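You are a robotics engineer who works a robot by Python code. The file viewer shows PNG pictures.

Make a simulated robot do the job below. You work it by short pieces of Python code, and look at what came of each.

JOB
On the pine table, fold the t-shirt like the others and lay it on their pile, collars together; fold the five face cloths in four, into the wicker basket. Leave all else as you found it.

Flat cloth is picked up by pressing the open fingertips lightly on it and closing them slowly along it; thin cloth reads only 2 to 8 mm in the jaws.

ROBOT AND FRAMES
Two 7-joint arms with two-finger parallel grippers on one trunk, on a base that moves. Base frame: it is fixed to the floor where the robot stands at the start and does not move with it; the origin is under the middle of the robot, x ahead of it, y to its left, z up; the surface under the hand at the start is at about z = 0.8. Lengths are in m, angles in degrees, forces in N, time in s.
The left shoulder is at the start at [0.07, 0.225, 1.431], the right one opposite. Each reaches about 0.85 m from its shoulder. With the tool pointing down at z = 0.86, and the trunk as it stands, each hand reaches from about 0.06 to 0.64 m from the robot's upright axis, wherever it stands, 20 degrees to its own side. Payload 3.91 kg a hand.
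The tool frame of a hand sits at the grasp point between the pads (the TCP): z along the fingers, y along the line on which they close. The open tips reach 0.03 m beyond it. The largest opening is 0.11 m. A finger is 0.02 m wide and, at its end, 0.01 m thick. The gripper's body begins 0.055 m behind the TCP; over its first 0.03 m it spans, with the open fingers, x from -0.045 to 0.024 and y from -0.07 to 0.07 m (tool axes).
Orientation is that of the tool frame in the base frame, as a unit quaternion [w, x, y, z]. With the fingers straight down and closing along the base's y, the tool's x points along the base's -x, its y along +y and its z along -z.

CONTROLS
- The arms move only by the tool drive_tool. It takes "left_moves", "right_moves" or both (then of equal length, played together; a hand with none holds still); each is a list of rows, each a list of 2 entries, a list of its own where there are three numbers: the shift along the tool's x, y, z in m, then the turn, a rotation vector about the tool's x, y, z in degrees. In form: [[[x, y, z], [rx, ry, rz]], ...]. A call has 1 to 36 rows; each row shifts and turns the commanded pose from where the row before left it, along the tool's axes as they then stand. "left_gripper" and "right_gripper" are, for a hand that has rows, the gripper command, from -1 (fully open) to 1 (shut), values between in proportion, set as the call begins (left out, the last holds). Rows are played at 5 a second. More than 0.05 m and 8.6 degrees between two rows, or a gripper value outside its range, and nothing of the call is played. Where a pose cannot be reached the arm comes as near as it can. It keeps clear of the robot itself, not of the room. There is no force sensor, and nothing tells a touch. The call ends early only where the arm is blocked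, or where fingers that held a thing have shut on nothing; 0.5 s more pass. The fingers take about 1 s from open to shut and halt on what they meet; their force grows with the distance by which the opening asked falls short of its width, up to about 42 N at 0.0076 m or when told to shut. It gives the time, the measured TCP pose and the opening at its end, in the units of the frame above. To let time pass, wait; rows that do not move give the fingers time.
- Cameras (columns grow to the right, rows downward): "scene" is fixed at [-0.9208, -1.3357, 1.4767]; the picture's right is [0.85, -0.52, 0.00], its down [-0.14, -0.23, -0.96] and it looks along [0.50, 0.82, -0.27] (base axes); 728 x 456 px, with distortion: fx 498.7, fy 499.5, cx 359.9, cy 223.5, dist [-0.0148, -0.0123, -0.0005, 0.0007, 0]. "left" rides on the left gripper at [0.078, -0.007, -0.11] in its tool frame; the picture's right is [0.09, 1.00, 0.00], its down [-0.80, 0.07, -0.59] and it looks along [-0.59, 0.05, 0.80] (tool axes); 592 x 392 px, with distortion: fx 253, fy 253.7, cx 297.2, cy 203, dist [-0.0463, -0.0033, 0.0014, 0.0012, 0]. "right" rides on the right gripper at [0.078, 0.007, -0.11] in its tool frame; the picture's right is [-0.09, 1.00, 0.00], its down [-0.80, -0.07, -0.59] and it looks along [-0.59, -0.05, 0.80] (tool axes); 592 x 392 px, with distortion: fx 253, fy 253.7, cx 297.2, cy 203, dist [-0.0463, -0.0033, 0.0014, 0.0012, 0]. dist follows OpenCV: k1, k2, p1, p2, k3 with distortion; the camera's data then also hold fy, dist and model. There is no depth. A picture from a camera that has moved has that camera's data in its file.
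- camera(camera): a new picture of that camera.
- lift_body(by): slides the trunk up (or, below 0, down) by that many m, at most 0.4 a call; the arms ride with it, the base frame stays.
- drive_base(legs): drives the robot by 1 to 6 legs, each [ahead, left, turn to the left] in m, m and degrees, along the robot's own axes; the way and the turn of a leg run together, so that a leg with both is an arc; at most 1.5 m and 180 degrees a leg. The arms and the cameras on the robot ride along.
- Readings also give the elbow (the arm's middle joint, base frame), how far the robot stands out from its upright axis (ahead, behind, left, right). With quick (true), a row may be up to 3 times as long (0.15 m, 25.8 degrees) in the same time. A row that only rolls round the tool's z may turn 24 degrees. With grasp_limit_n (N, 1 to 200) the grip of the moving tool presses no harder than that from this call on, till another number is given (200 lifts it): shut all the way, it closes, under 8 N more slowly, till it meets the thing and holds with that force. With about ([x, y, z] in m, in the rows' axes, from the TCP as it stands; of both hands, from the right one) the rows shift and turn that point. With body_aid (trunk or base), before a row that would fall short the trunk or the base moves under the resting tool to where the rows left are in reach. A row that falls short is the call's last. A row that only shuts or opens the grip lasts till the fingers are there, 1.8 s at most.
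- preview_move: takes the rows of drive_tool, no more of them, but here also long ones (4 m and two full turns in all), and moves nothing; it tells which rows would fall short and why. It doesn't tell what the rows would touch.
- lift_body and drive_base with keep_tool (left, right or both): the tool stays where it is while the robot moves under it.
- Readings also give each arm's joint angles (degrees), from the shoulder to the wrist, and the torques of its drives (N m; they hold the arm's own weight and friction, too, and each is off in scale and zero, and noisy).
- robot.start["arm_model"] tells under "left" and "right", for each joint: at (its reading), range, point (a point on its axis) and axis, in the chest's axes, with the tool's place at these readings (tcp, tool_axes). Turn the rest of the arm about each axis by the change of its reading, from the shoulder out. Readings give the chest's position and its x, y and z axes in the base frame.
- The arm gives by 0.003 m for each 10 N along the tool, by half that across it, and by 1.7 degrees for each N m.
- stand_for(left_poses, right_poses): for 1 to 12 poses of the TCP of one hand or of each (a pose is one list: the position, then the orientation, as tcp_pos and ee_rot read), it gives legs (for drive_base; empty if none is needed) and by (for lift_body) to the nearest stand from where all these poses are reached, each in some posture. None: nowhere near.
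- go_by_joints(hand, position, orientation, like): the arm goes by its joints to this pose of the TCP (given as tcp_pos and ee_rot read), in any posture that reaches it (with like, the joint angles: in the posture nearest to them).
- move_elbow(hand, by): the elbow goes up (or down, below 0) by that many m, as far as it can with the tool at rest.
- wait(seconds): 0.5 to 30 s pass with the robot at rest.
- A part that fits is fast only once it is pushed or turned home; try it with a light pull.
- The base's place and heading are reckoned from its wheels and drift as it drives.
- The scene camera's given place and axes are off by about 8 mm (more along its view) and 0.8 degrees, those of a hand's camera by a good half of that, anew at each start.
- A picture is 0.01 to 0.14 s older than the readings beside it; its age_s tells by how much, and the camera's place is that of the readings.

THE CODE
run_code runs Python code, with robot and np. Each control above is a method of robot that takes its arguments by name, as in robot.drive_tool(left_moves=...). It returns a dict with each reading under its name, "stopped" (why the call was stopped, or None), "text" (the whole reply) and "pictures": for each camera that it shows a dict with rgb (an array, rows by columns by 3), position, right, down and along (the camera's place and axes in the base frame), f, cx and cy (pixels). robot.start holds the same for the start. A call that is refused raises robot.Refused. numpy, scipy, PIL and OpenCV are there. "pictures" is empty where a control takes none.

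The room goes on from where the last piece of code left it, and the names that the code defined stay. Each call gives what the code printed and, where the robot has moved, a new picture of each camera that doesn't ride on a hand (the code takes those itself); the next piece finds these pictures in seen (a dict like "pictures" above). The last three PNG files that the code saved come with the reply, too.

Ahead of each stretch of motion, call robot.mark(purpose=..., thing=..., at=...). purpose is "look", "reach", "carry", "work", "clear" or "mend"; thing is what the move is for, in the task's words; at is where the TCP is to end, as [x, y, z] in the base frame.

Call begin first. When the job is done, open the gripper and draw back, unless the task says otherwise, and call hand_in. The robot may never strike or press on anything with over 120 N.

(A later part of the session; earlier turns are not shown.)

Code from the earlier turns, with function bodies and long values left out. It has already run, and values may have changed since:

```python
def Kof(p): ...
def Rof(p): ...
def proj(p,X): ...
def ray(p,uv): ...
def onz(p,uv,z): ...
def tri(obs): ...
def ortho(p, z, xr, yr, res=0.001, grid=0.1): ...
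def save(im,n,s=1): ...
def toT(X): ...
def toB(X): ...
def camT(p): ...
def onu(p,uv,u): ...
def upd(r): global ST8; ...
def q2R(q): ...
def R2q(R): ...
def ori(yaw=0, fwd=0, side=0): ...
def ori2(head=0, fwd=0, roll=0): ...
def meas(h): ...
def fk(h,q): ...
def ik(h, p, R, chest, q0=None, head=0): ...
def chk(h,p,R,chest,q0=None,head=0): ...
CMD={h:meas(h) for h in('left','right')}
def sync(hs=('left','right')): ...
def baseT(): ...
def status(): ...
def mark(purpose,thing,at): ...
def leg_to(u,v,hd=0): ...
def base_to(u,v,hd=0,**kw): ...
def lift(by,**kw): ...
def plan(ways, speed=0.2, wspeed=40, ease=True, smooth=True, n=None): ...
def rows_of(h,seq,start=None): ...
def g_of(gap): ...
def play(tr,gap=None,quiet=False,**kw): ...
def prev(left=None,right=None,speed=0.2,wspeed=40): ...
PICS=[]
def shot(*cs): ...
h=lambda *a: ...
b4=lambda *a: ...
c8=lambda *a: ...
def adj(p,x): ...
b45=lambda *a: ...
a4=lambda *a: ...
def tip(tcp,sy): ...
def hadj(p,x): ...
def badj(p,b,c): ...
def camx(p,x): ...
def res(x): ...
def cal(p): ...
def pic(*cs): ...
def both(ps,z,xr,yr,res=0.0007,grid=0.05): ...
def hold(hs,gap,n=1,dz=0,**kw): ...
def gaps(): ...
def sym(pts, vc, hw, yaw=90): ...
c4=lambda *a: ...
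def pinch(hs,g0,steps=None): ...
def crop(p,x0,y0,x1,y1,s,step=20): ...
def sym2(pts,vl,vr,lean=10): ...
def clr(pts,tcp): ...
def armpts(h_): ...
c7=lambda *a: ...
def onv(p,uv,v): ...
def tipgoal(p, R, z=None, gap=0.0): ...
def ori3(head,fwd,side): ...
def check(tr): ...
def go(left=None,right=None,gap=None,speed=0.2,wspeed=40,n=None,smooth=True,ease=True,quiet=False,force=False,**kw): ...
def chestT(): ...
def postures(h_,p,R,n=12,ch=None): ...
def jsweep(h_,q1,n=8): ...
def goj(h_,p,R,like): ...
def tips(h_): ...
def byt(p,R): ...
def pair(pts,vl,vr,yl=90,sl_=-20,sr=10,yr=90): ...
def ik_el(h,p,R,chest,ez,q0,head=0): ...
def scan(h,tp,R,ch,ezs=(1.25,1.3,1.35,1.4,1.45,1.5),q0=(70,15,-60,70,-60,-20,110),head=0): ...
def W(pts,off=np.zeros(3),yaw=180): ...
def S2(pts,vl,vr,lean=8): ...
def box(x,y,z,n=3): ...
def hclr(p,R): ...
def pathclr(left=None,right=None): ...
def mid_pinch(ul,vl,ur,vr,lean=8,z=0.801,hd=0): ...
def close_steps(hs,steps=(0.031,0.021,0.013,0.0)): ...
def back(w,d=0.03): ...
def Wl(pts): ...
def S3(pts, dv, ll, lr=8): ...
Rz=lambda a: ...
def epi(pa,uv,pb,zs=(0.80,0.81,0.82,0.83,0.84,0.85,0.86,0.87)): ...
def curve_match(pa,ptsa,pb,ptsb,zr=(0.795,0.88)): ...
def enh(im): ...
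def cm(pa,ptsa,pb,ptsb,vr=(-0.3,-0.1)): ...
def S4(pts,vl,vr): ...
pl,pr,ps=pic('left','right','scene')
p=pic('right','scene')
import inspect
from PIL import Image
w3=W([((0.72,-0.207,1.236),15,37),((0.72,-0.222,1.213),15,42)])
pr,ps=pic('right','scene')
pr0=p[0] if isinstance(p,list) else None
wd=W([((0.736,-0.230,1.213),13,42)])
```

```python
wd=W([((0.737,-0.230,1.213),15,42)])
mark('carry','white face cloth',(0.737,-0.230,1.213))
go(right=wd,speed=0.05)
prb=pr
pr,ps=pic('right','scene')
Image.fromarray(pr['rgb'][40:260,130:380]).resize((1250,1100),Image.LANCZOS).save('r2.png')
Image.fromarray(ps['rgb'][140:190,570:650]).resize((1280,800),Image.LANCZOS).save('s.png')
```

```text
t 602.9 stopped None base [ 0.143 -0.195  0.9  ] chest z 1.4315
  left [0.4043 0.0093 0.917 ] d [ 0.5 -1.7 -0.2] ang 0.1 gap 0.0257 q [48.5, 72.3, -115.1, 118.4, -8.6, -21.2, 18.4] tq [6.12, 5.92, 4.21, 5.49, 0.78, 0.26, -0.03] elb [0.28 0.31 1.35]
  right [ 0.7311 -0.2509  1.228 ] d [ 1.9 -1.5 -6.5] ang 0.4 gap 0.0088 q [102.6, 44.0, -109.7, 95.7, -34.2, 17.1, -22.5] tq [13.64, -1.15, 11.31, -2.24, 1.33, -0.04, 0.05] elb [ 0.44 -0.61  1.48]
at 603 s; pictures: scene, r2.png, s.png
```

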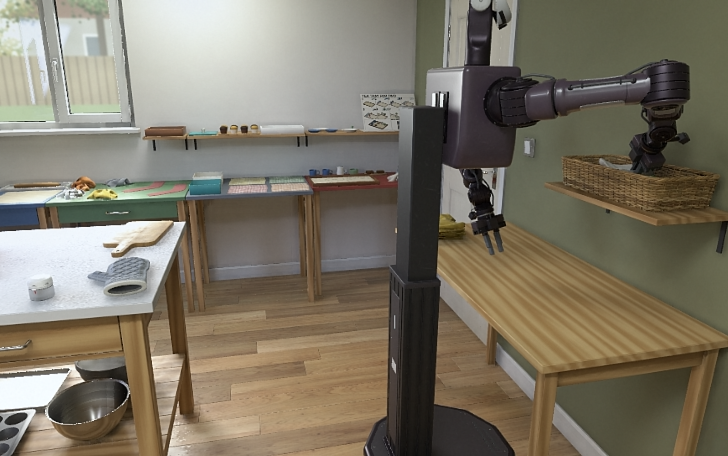

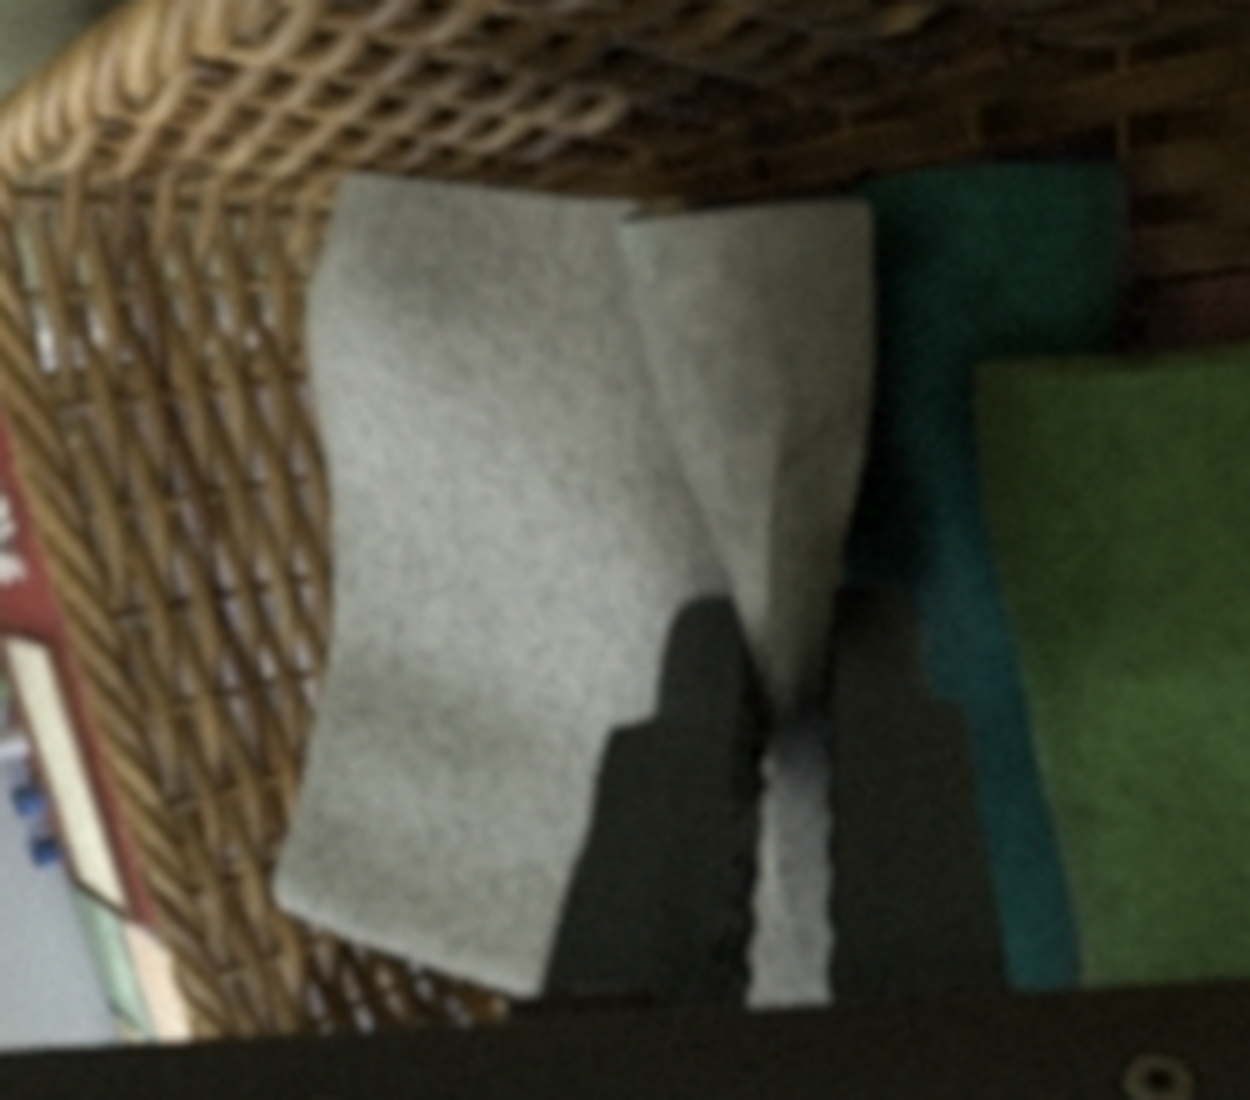

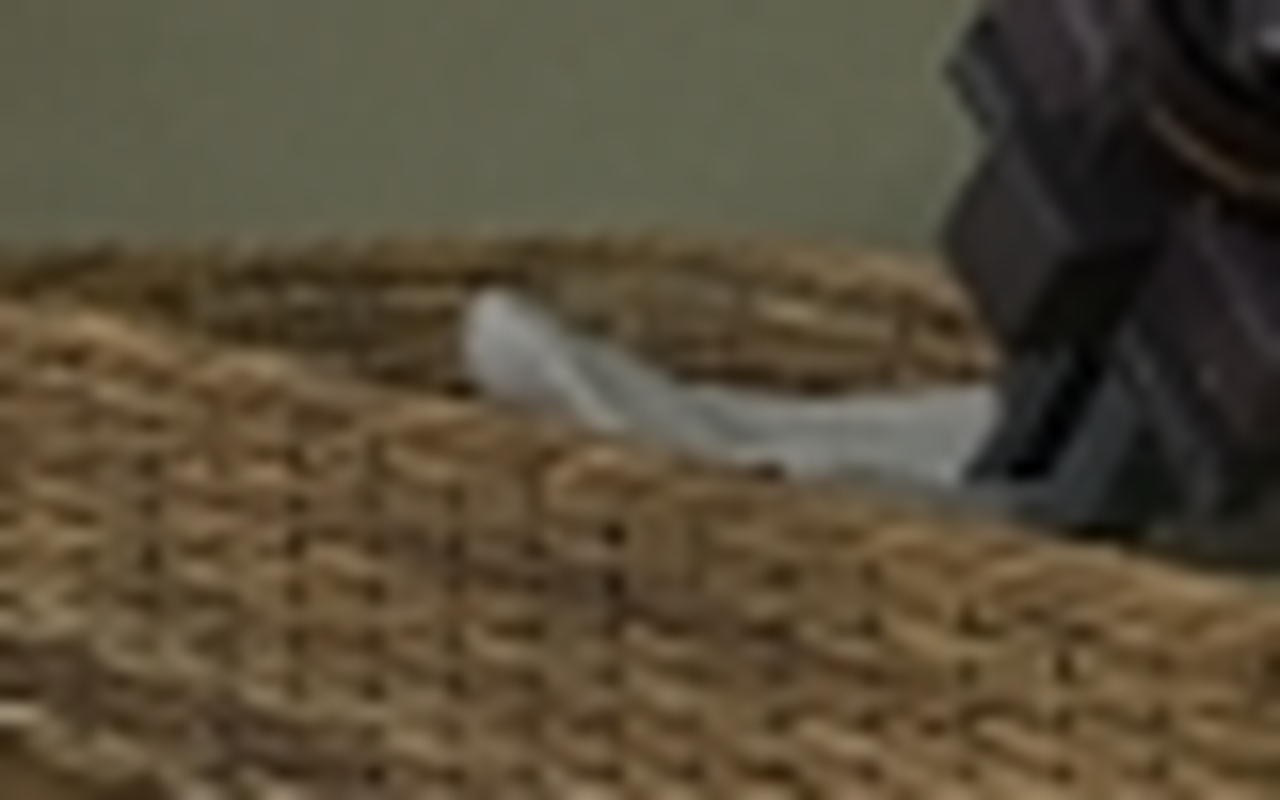

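```python
cands=[k for k,v in globals().items() if isinstance(v,(list,dict)) and len(v)>30 and not k.startswith('_')]
print(cands)
for k in cands:
    v=globals()[k]
    if isinstance(v,list) and isinstance(v[-1],dict) and 'rgb' in v[-1]:
        PL=v; print(k,len(v),[(q['id'],q['cam'],round(q['t'],1)) for q in v[-14:]])
```

```text
['PICS']
PICS 341 [(327, 'scene', 581.9), (328, 'right', 587.2), (329, 'scene', 587.2), (330, 'right', 595.4), (331, 'scene', 595.4), (332, 'right', 597.1), (333, 'right', 597.1), (334, 'scene', 597.1), (335, 'right', 599.7), (336, 'scene', 599.7), (337, 'right', 601.9), (338, 'scene', 601.9), (339, 'right', 602.9), (340, 'scene', 602.9)]
at 603 s; pictures: none, as the robot has not moved
```

```python
A,Bq=PICS[330],PICS[333]
print('teal near-left',tri([(A,(377.5,191.5)),(Bq,(369,212.5))]))
print('teal far-left top',tri([(A,(379,89)),(Bq,(371,77))]))
print('green near-left',tri([(A,(531,198)),(Bq,(582,238))]))
print('white near-left now',tri([(pr,(185,218)),(ps,(600.5,158.8))]))
# earlier in-basket right pictures
L=[q for q in PICS if q['cam']=='right' and q['position'][0]>0.7 and q['position'][2]>1.2]
print([(q['id'],round(q['t']),np.round(q['position'],2).tolist(),round(q['gap'],3) if np.isscalar(q['gap']) else q['gap']) for q in L])
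```

```text
teal near-left (array([ 0.6518, -0.119 ,  1.2   ]), [array([0.2, 0.1]), array([-0.2, -0.1])])
teal far-left top (array([ 0.7756, -0.1214,  1.2076]), [array([-0.1, -0.1]), array([0.1, 0.2])])
green near-left (array([ 0.6584, -0.2744,  1.2188]), [array([ 1.3, -0.7]), array([-2. ,  0.8])])
white near-left now (array([ 0.6938, -0.1291,  1.2394]), [array([ 3.6, -1.5]), array([-0.2, -1. ])])
[(182, 304, [0.76, -0.17, 1.4], 0.008), (184, 308, [0.77, -0.27, 1.35], 0.008), (186, 310, [0.77, -0.33, 1.29], 0.008), (187, 313, [0.75, -0.35, 1.4], 0.028), (225, 406, [0.74, -0.18, 1.53], 0.008), (227, 409, [0.76, -0.17, 1.42], 0.008), (228, 411, [0.76, -0.28, 1.37], 0.008), (229, 413, [0.76, -0.33, 1.3], 0.008), (230, 416, [0.74, -0.33, 1.43], 0.028), (330, 595, [0.75, -0.17, 1.53], 0.009), (332, 597, [0.76, -0.17, 1.44], 0.009), (333, 597, [0.76, -0.17, 1.44], 0.009), (335, 600, [0.76, -0.27, 1.38], 0.009), (337, 602, [0.76, -0.33, 1.32], 0.009), (339, 603, [0.78, -0.34, 1.32], 0.009)]
at 603 s; pictures: none, as the robot has not moved
```

```python
im=np.vstack([np.hstack([PICS[186]['rgb'],PICS[187]['rgb']]),np.hstack([PICS[229]['rgb'],PICS[230]['rgb']]),np.hstack([PICS[227]['rgb'],PICS[339]['rgb']])])
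Image.fromarray(im).save('cmp.png')
```

```text
at 603 s; pictures: cmp.png
```

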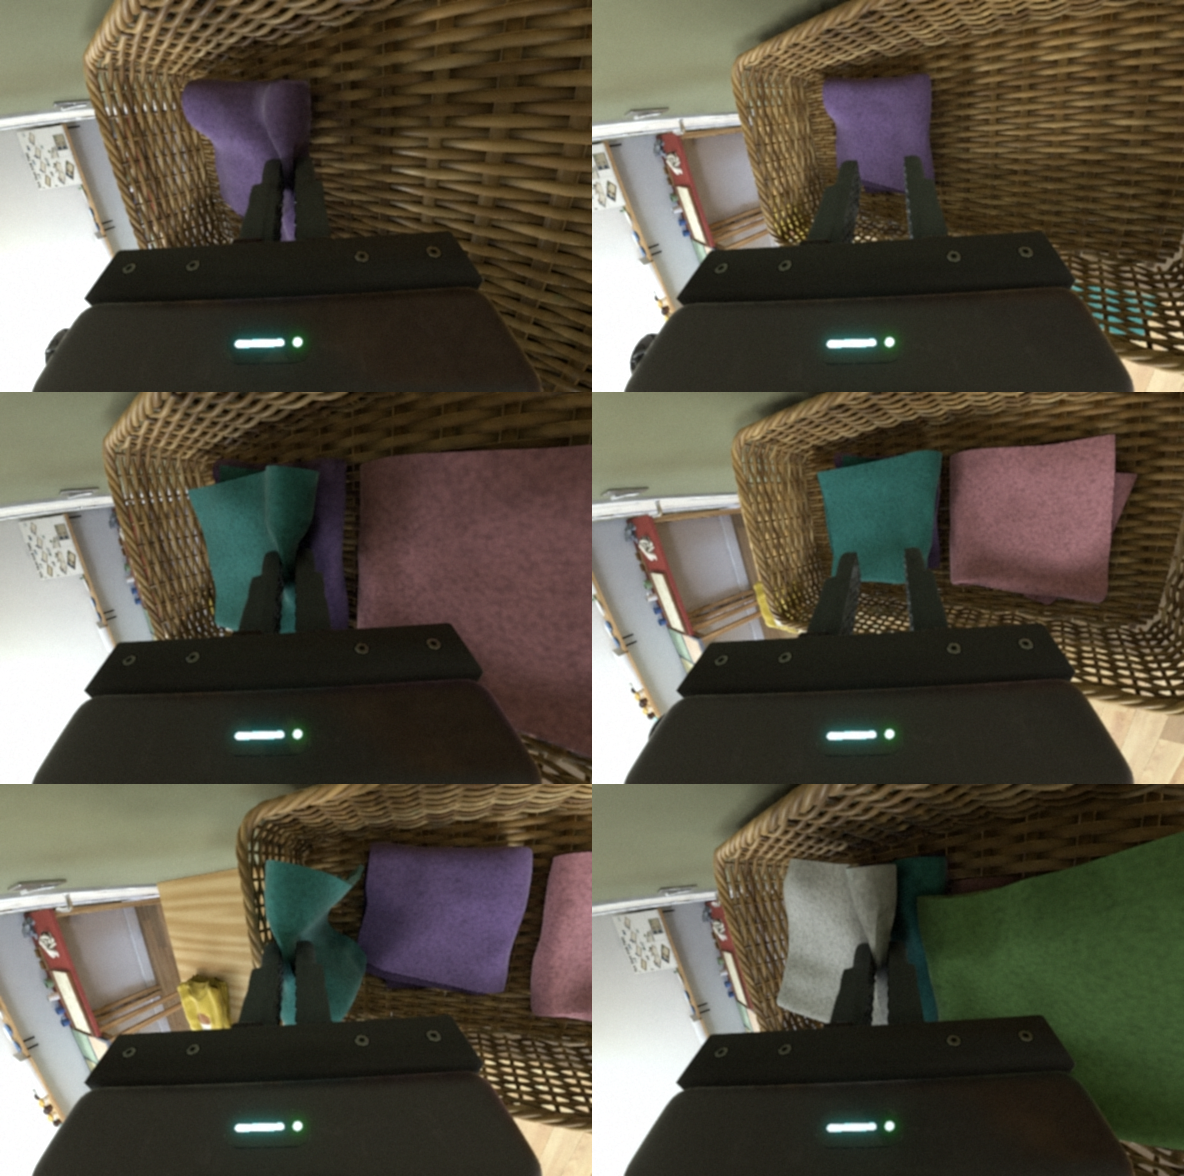

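```python
mark('clear','white face cloth',(0.715,-0.25,1.31))
hold(['right'],0.028)
p_,R_=CMD['right']
go(right=[(p_-0.038*R_[:,2]+np.array([0,-0.008,-0.002]),R_),byt((0.715,-0.25,1.31),ori(180,16,28))],speed=0.1)
pr,ps=pic('right','scene')
Image.fromarray(pr['rgb']).resize((1184,784),Image.LANCZOS).save('r2.png')
Image.fromarray(ps['rgb'][120:220,550:728]).resize((1246,700),Image.LANCZOS).save('s.png')
o=ortho(pr,1.215,(0.58,0.85),(-0.42,0),0.0004,0.05)
save(o,'o.png')
```

```text
t 606.1 stopped None base [ 0.143 -0.195  0.9  ] chest z 1.4316
  left [0.4043 0.0092 0.917 ] d [ 0.5 -1.8 -0.2] ang 0.1 gap 0.0257 q [48.5, 72.3, -115.1, 118.4, -8.6, -21.2, 18.4] tq [6.2, 6.02, 4.25, 5.41, 0.77, 0.27, -0.02] elb [0.28 0.31 1.35]
  right [ 0.709  -0.2648  1.3291] d [ 2.3 -1.2 -6.4] ang 0.7 gap 0.0277 q [120.2, 40.1, -108.2, 98.6, -54.6, 20.8, -17.0] tq [12.19, -1.47, 10.59, -3.85, 1.19, -0.1, 0.0] elb [ 0.43 -0.6   1.55]
at 606 s; pictures: scene, r2.png, s.png, o.png
```

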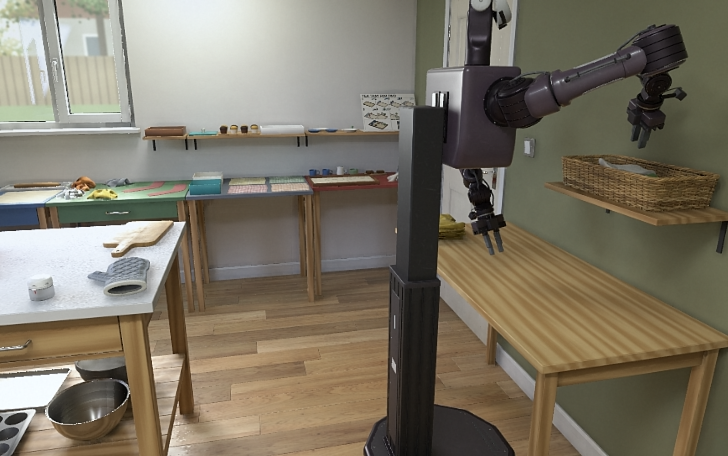

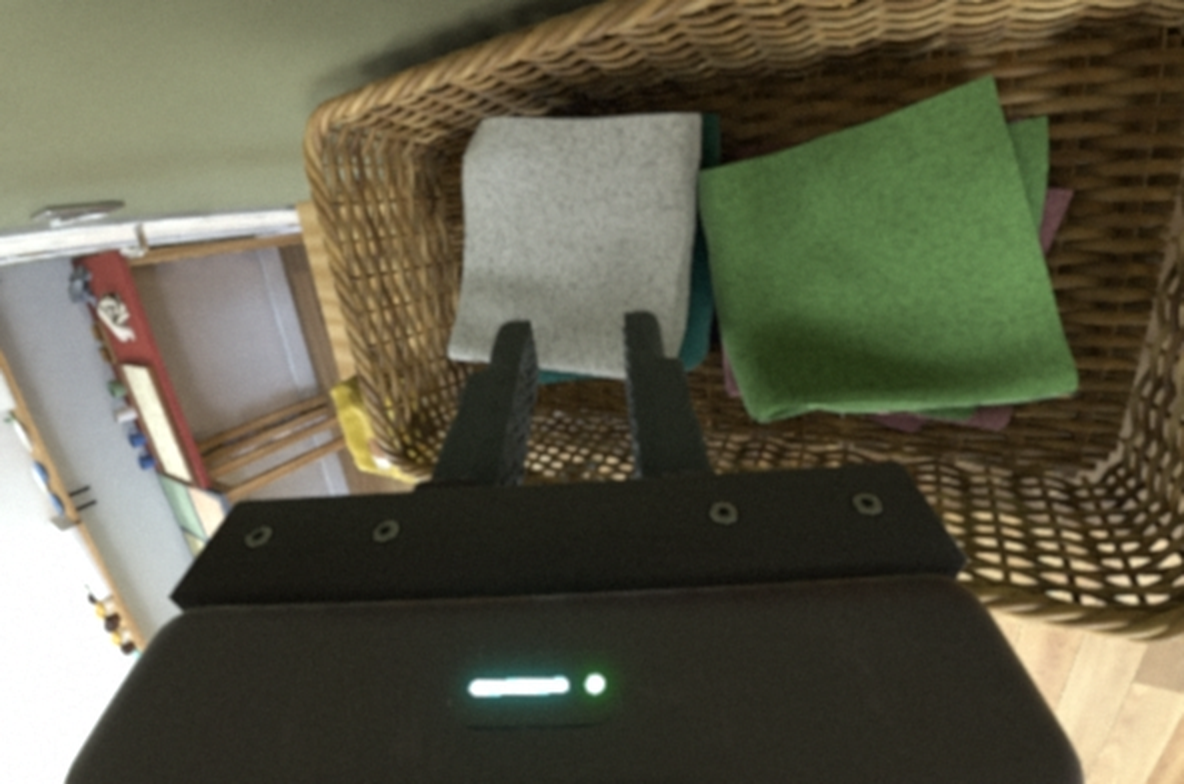

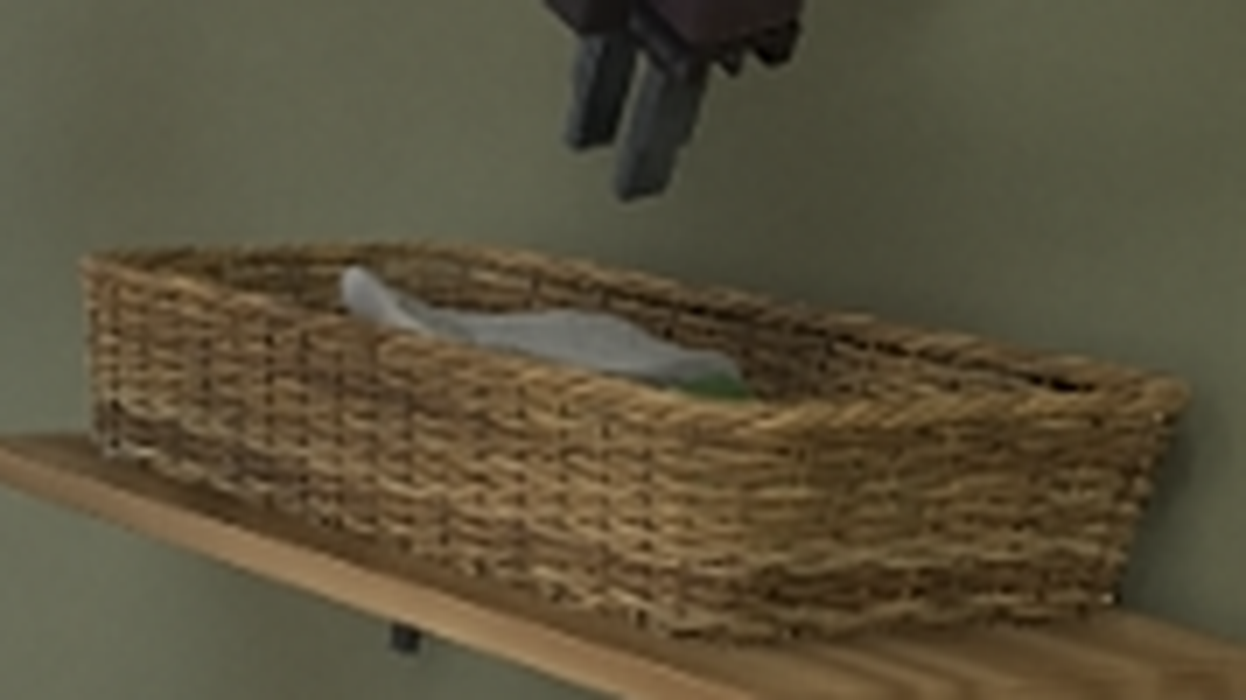

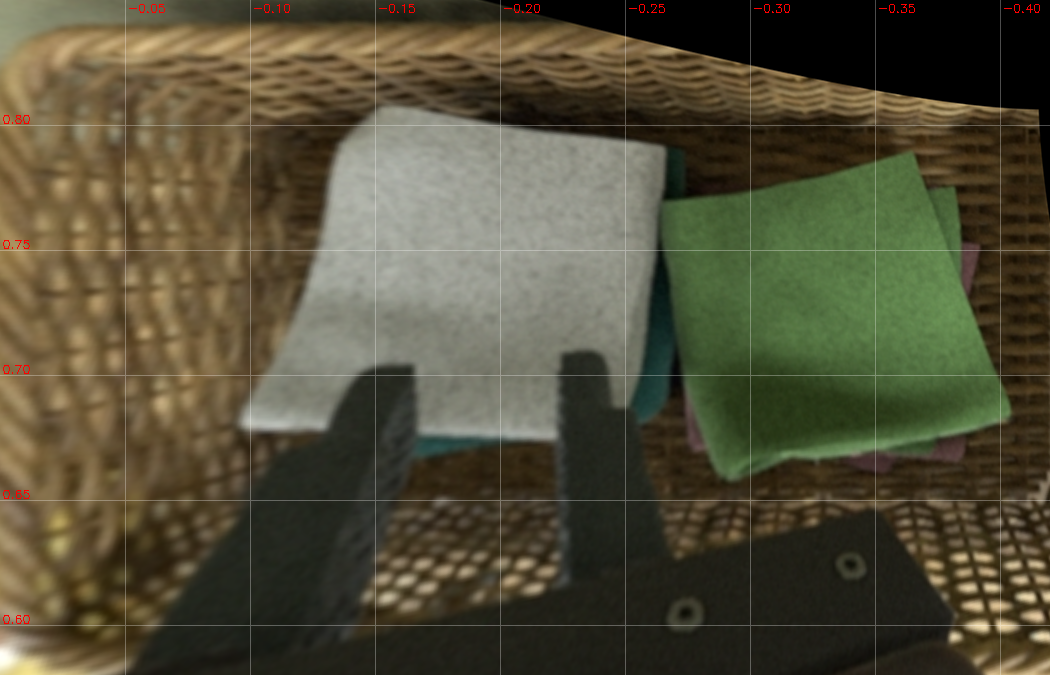

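```python
for t,f,s in [((0.585,-0.19,1.32),30,15),((0.585,-0.19,1.31),36,15),((0.58,-0.17,1.30),40,18),((0.575,-0.15,1.30),35,12)]:
    w=W([(t,f,s)])
    print(t,f,s); prev(right=w); pathclr(right=w)
    P_,R_=w[-1]; print('cam',P_+R_@np.array([0.078,0.007,-0.11]))
print(robot.start['arm_model']['right'][3] if isinstance(robot.start['arm_model']['right'],list) else {k:(v if k!='joints' else [j['range'] for j in v]) for k,v in robot.start['arm_model']['right'].items()})
```

```text
(0.585, -0.19, 1.32) 30 15
4 rows; every row is in reach
right hand clr 0.063 at 2/5 arm clr 0.258 at 0 end q [ 132.   28. -100.  126.  -68.    3.   18.]
cam [ 0.5825 -0.2382  1.473 ]
(0.585, -0.19, 1.31) 36 15
4 rows; every row is in reach
right hand clr 0.056 at 2/5 arm clr 0.257 at 0 end q [ 132.   25. -102.  130.  -69.   -5.   23.]
cam [ 0.5658 -0.2379  1.4619]
(0.58, -0.17, 1.3) 40 18
5 rows; every row is in reach
right hand clr 0.046 at 3/6 arm clr 0.251 at 1 end q [ 130.   20. -102.  132.  -69.  -13.   31.]
cam [ 0.5498 -0.2253  1.4475]
(0.575, -0.15, 1.3) 35 12
5 rows; every row is in reach
right hand clr 0.049 at 3/6 arm clr 0.255 at 1 end q [ 131.   14. -100.  124.  -71.   -3.   27.]
cam [ 0.5586 -0.19    1.4545]
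{'at': [-9.96, 4.59, -24.46, 105.93, -0.62, -95.07, 25.44], 'range': [[-66.0, 170.0], [-23.0, 147.0], [-147.0, 147.0], [2.0, 144.0], [-84.0, 84.0], [-115.0, 115.0], [-172.0, 172.0]], 'point': [[0.0668, -0.1554, 0.0003], [0.0668, -0.2254, 0.0003], [0.0515, -0.2326, -0.0881], [0.0336, -0.241, -0.2981], [0.2928, -0.121, -0.2928], [0.3602, -0.0888, -0.2861], [0.3603, -0.0889, -0.3411]], 'axis': [[0.0, -1.0, -0.0003], [-0.9853, 0.0, 0.1708], [-0.1703, -0.0797, -0.9822], [0.4204, -0.9074, 0.0008], [0.0808, 0.0366, -0.9961], [0.4301, -0.9028, 0.0017], [0.0011, -0.0014, -1.0]], 'slides': [False, False, False, False, False, False, False], 'tcp': [0.3604, -0.0891, -0.4761], 'tool_axes': [[-1.0, -0.0006, -0.0011], [-0.0006, 1.0, -0.0014], [0.0011, -0.0014, -1.0]]}
at 606 s; pictures: scene
```

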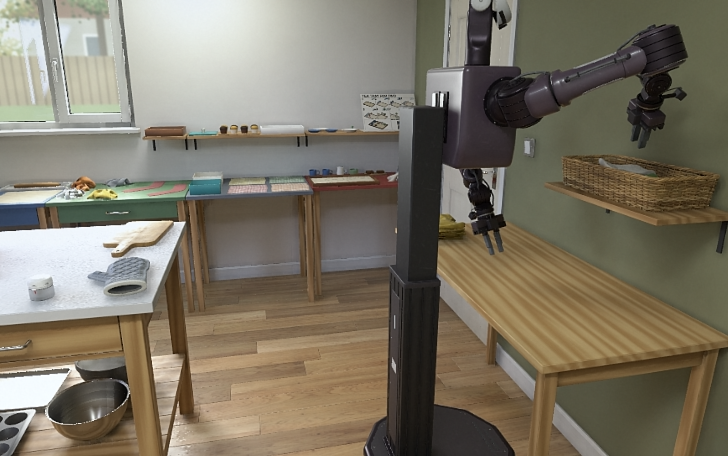

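```python
w=W([((0.572,-0.15,1.308),37,8)])
prev(right=w); pathclr(right=w)
mark('clear','white face cloth',(0.572,-0.15,1.308))
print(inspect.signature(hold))
import dis
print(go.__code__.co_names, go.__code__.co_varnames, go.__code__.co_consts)
```

```text
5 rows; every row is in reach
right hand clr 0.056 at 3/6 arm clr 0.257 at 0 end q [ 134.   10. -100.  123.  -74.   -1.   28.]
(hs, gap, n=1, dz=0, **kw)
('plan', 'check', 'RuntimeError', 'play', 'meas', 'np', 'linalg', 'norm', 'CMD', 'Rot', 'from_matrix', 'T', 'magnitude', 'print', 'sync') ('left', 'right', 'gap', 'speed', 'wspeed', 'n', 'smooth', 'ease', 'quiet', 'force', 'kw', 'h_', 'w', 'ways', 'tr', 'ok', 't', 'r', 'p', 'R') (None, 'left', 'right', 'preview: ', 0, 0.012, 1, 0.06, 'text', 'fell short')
at 606 s; pictures: scene
```

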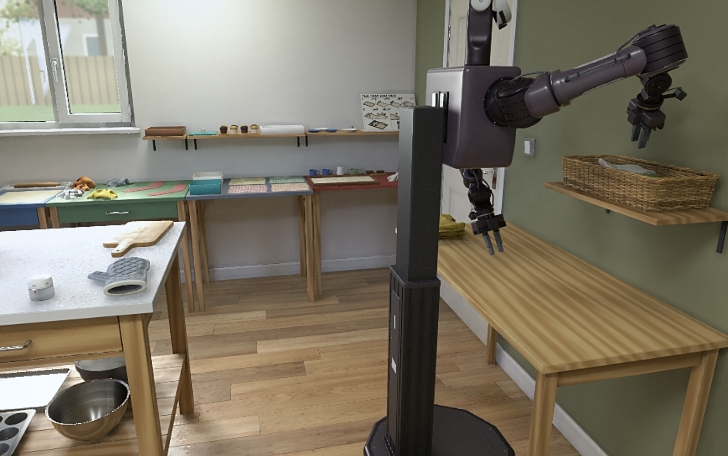

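```python
go(right=w,speed=0.16)
pr2,ps=pic('right','scene')
Image.fromarray(pr2['rgb']).resize((1184,784),Image.LANCZOS).save('r2.png')
Image.fromarray(pr2['rgb'][0:150,230:450]).resize((1320,900),Image.LANCZOS).save('r3.png')
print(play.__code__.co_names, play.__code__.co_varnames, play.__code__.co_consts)
```

```text
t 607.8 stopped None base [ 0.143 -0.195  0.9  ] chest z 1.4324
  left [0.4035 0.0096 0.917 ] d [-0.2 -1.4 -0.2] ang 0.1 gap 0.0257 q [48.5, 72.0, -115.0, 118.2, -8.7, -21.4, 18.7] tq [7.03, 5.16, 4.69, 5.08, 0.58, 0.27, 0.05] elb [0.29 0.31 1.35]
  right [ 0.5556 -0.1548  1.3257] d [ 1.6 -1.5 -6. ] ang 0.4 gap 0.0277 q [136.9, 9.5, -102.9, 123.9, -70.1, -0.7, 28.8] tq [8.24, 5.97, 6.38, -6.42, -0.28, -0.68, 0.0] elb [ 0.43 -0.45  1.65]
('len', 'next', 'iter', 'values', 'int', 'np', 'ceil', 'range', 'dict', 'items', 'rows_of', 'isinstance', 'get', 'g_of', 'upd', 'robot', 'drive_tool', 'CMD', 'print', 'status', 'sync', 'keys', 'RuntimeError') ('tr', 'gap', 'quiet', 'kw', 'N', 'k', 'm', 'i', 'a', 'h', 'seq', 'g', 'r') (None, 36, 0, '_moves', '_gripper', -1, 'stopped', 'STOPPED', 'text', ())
at 608 s; pictures: scene, r2.png, r3.png
```

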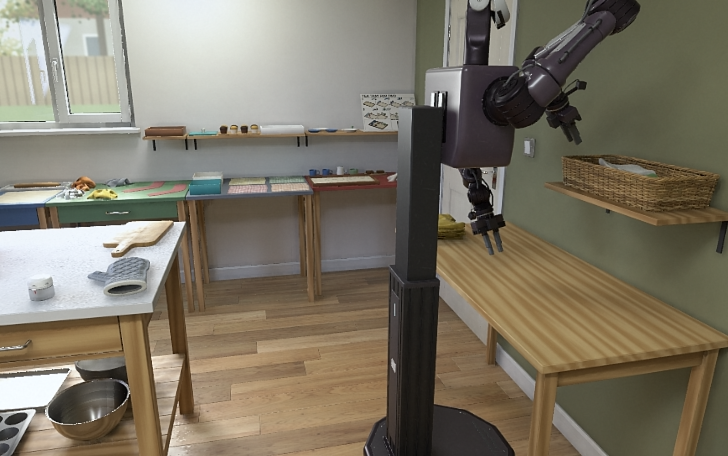

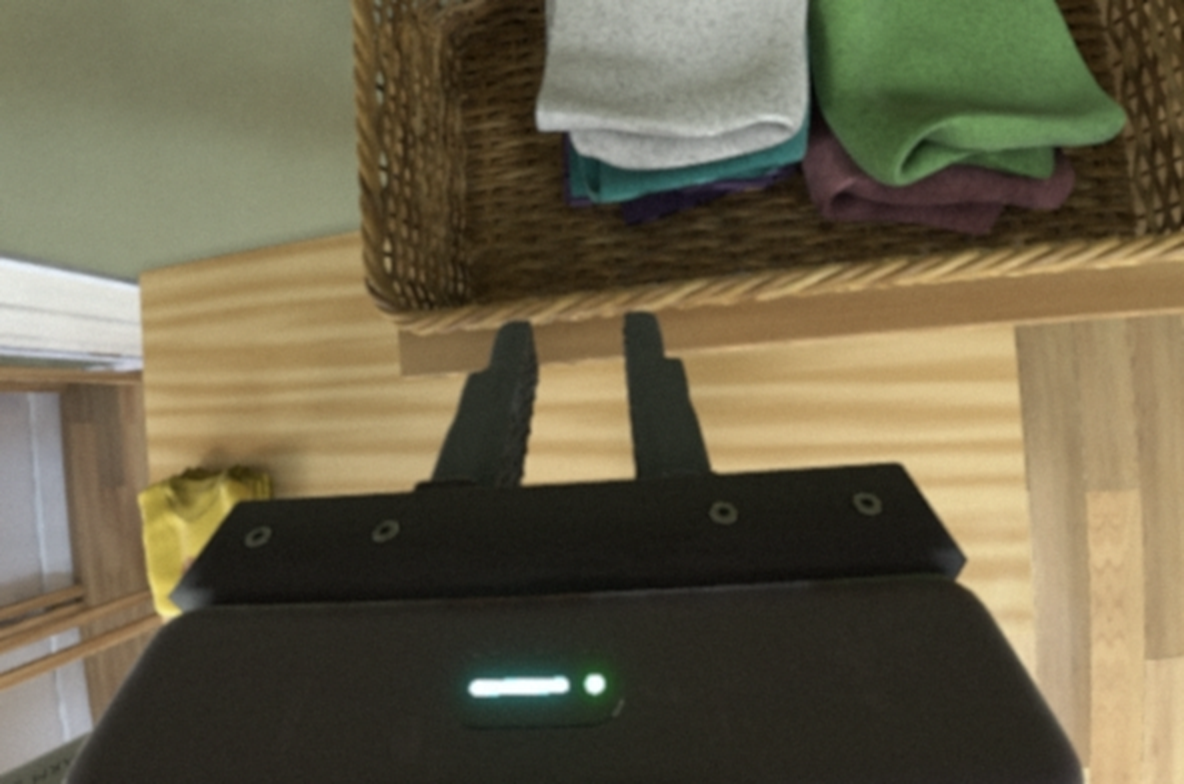

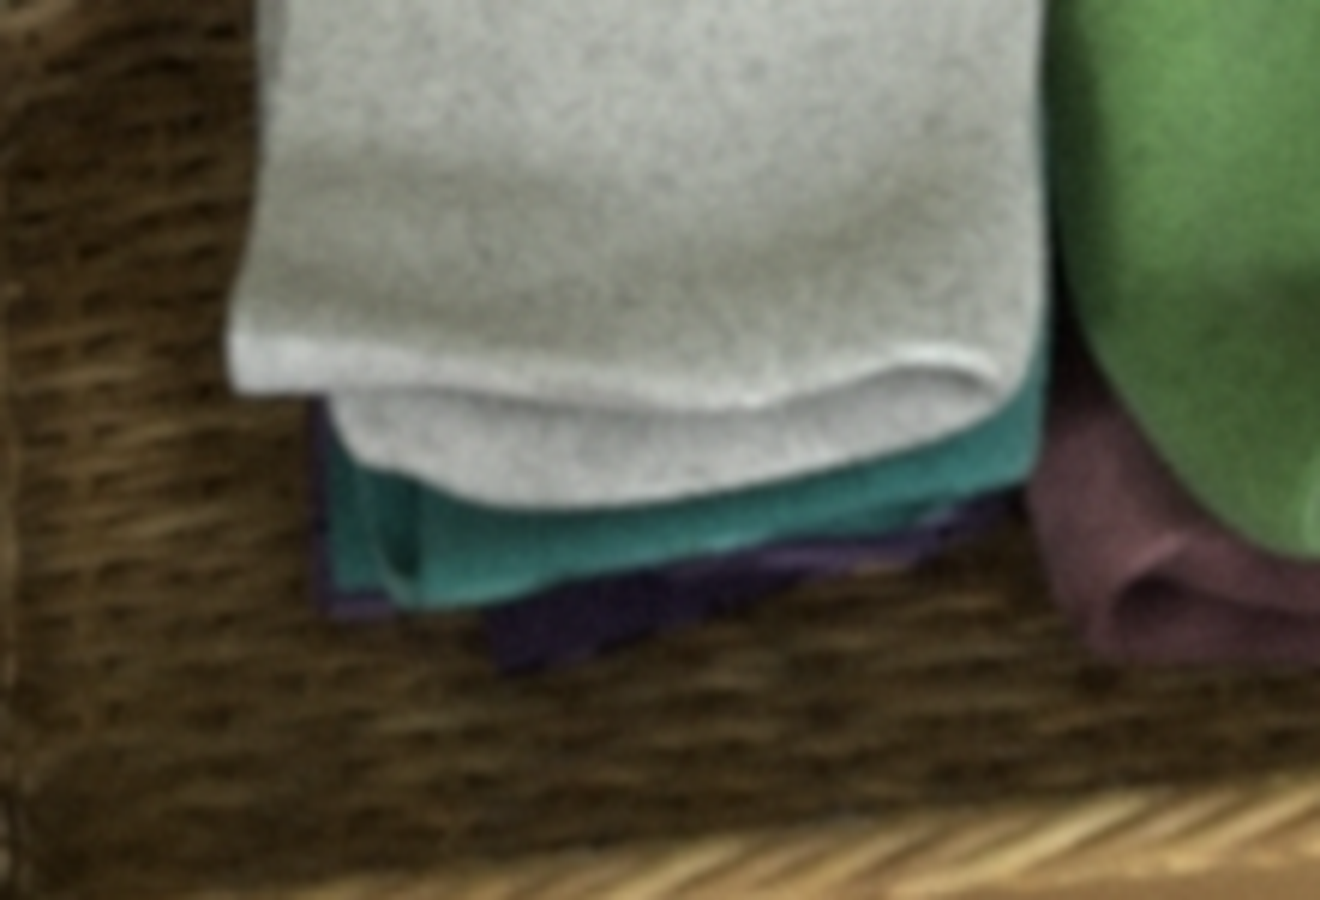

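```python
import cv2
ims=[pic('right')['rgb'].astype(float) for i in range(6)]
m=np.mean(ims,0)
c=m[20:125,255:375]
c=cv2.resize(c,None,fx=10,fy=10,interpolation=cv2.INTER_CUBIC)
c=c+1.2*(c-cv2.GaussianBlur(c,(0,0),14))
Image.fromarray(np.clip(c,0,255).astype(np.uint8)).save('r3.png')
o=ortho(pr2,1.215,(0.60,0.76),(-0.30,-0.06),0.0002,0.02)
save(o,'o.png')
print('white near-left top',tri([(pr,(224,178)),(pr2,(268.5,60))]))
```

```text
white near-left top (array([ 0.6884, -0.1266,  1.2416]), [array([1.1, 0.5]), array([-1.1, -1. ])])
at 608 s; pictures: r3.png, o.png
```

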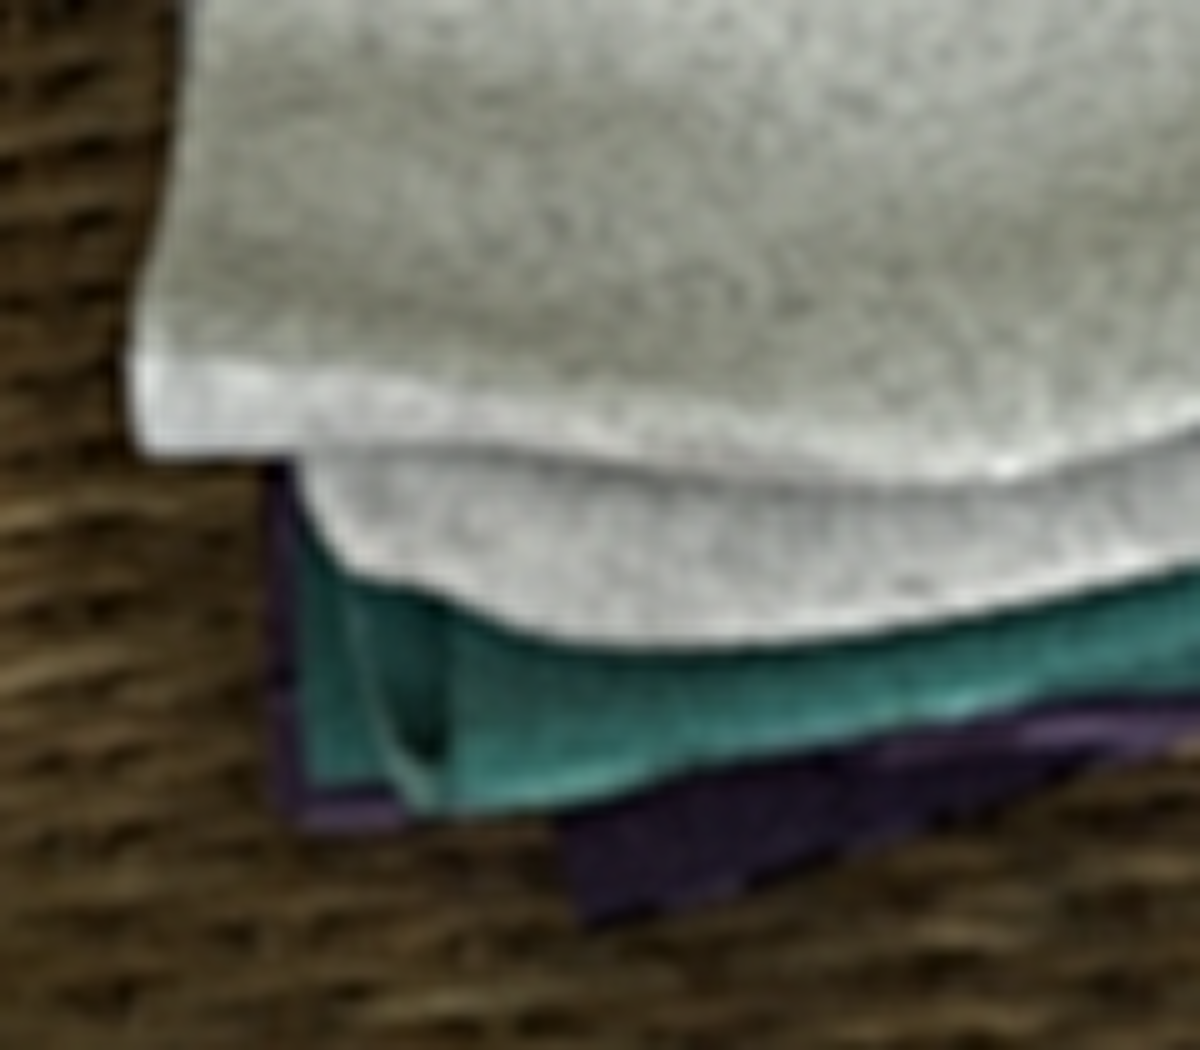

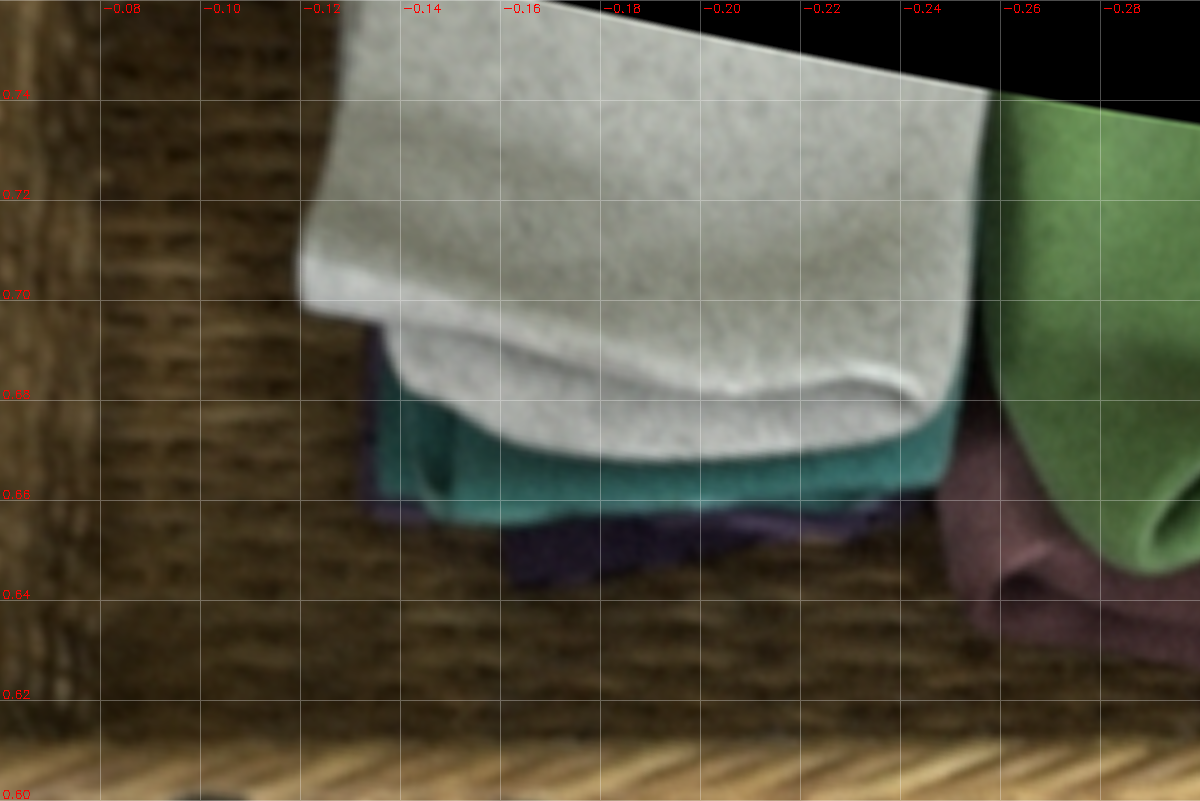

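```python
wr=W([((0.505,-0.19,1.285),22,8),((0.45,-0.24,1.20),8,6)])
prev(right=wr); pathclr(right=wr)
```

```text
6 rows; every row is in reach
right hand clr 0.070 at 0/6 arm clr 0.264 at 5 end q [ 125.   28. -106.  141.  -64.   11.   24.]
at 608 s; pictures: scene
```

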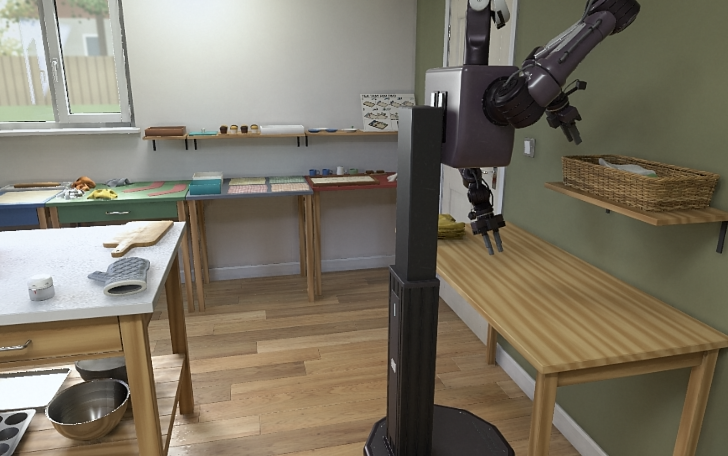

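```python
wr=W([((0.51,-0.18,1.285),22,8),((0.465,-0.21,1.21),8,6)])
pl_,Rl_=CMD['left']
wl=[(pl_+np.array([0,0.02,0.04]),Rl_)]
prev(left=wl,right=wr); pathclr(left=wl,right=wr)
mark('clear','face cloths',(0.465,-0.21,1.21))
go(left=wl,right=wr,gap=0.11,speed=0.15)
pl,pr,ps=pic('left','right','scene')
Image.fromarray(np.hstack([pl['rgb'],pr['rgb']])).save('r2.png')
Image.fromarray(ps['rgb'][130:330,420:728]).resize((1232,800),Image.LANCZOS).save('s.png')
```

```text
Traceback (most recent call last):
  File "code206", line 4, in <module>
    prev(left=wl,right=wr); pathclr(left=wl,right=wr)
    ~~~~^^^^^^^^^^^^^^^^^^
  File "code6", line 76, in prev
    tr=plan(ways,speed,wspeed); N=len(next(iter(tr.values()))); st=int(np.ceil(N/36))
  File "code6", line 44, in plan
    pp=PchipInterpolator(T,ps)(t) if smooth and len(T)>2 else np.stack([np.interp(t,T,ps[:,i]) for i in range(3)],1)
       ~~~~~~~~~~~~~~~~~^^^^^^
ValueError: The length of `y` along `axis`=0 doesn't match the length of `x`
at 608 s; pictures: none, as the robot has not moved
```

```python
wl=[(pl_+np.array([0,0.01,0.02]),Rl_),(pl_+np.array([0,0.02,0.04]),Rl_)]
prev(left=wl,right=wr); pathclr(left=wl,right=wr)
mark('clear','face cloths',(0.465,-0.21,1.21))
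go(left=wl,right=wr,gap=0.11,speed=0.15)
pl,pr,ps=pic('left','right','scene')
Image.fromarray(np.hstack([pl['rgb'],pr['rgb']])).save('r2.png')
Image.fromarray(ps['rgb'][130:330,420:728]).resize((1232,800),Image.LANCZOS).save('s.png')
```

```text
5 rows; every row is in reach
left hand clr 0.137 at 4/6 arm clr 0.231 at 0 end q [  52.   81. -113.  124.  -15.  -19.   19.]
right hand clr 0.070 at 0/6 arm clr 0.260 at 4 end q [ 125.   23. -105.  134.  -64.   13.   24.]
t 609.4 stopped None base [ 0.143 -0.195  0.9  ] chest z 1.4327
  left [0.4038 0.0294 0.9566] d [ 0.  -1.6 -0.6] ang 0.4 gap 0.1098 q [51.6, 81.3, -113.2, 124.8, -13.9, -19.0, 17.6] tq [5.52, 6.23, 4.58, 5.35, 0.66, 0.35, -0.03] elb [0.25 0.32 1.39]
  right [ 0.4629 -0.215   1.2345] d [ 2.1 -1.9 -5. ] ang 0.3 gap 0.11 q [124.6, 22.4, -104.8, 134.6, -64.2, 12.2, 24.5] tq [8.99, 0.93, 7.64, -3.82, -0.04, -0.06, 0.07] elb [ 0.46 -0.51  1.59]
at 609 s; pictures: scene, r2.png, s.png
```

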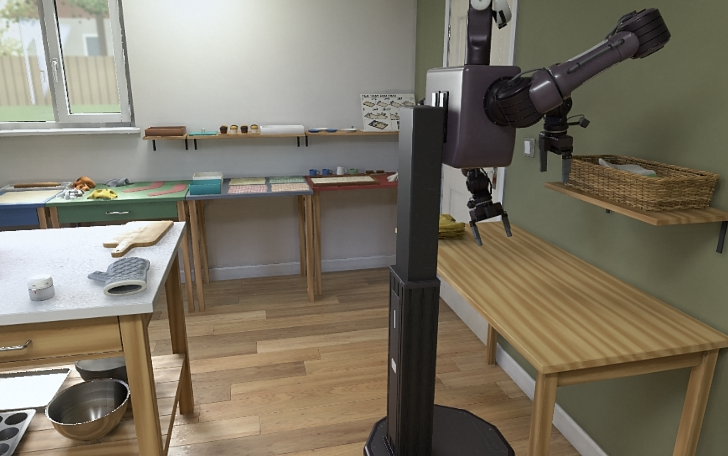

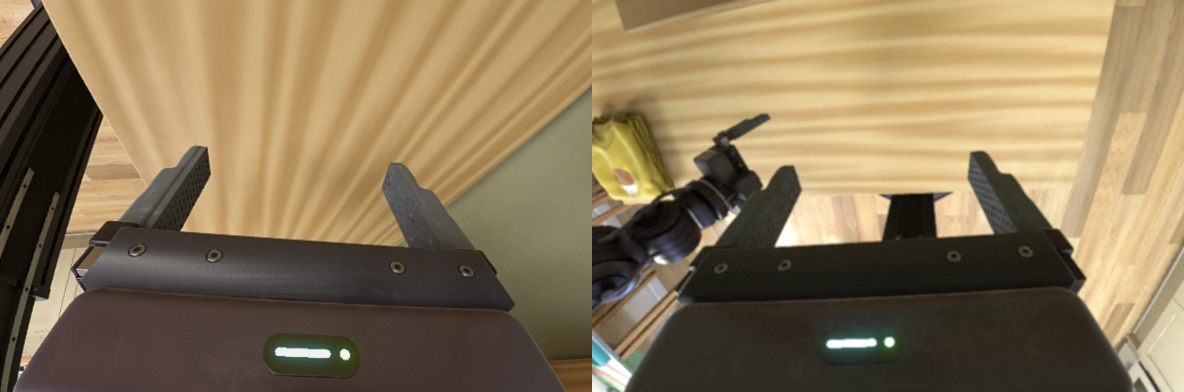

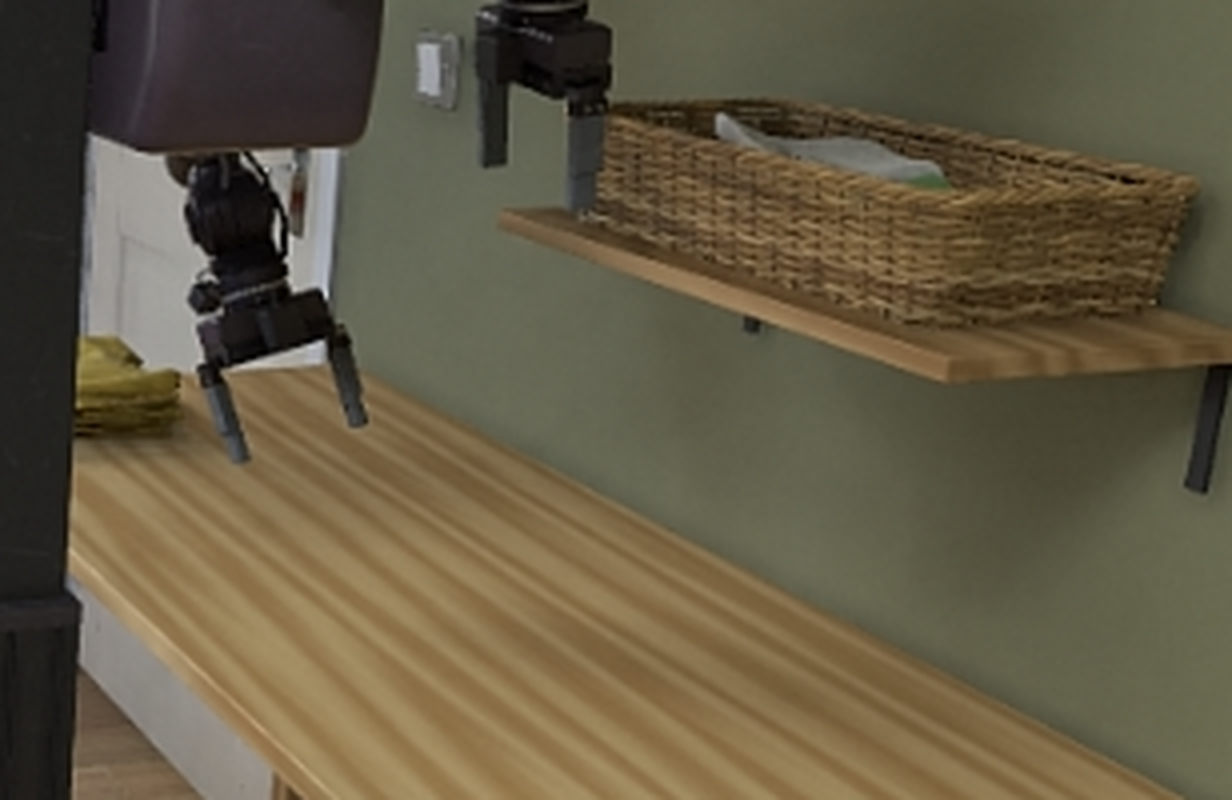

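```python
s0=robot.start['pictures']['scene']['rgb']
d=np.abs(cv2.GaussianBlur(s0.astype(float),(0,0),1)-cv2.GaussianBlur(ps['rgb'].astype(float),(0,0),1)).max(2)
dd=np.clip(d*4,0,255).astype(np.uint8)
Image.fromarray(np.vstack([np.hstack([s0,ps['rgb']]),np.hstack([np.dstack([dd]*3),np.zeros_like(s0)])])).save('cmp.png')
```

```text
at 609 s; pictures: cmp.png
```

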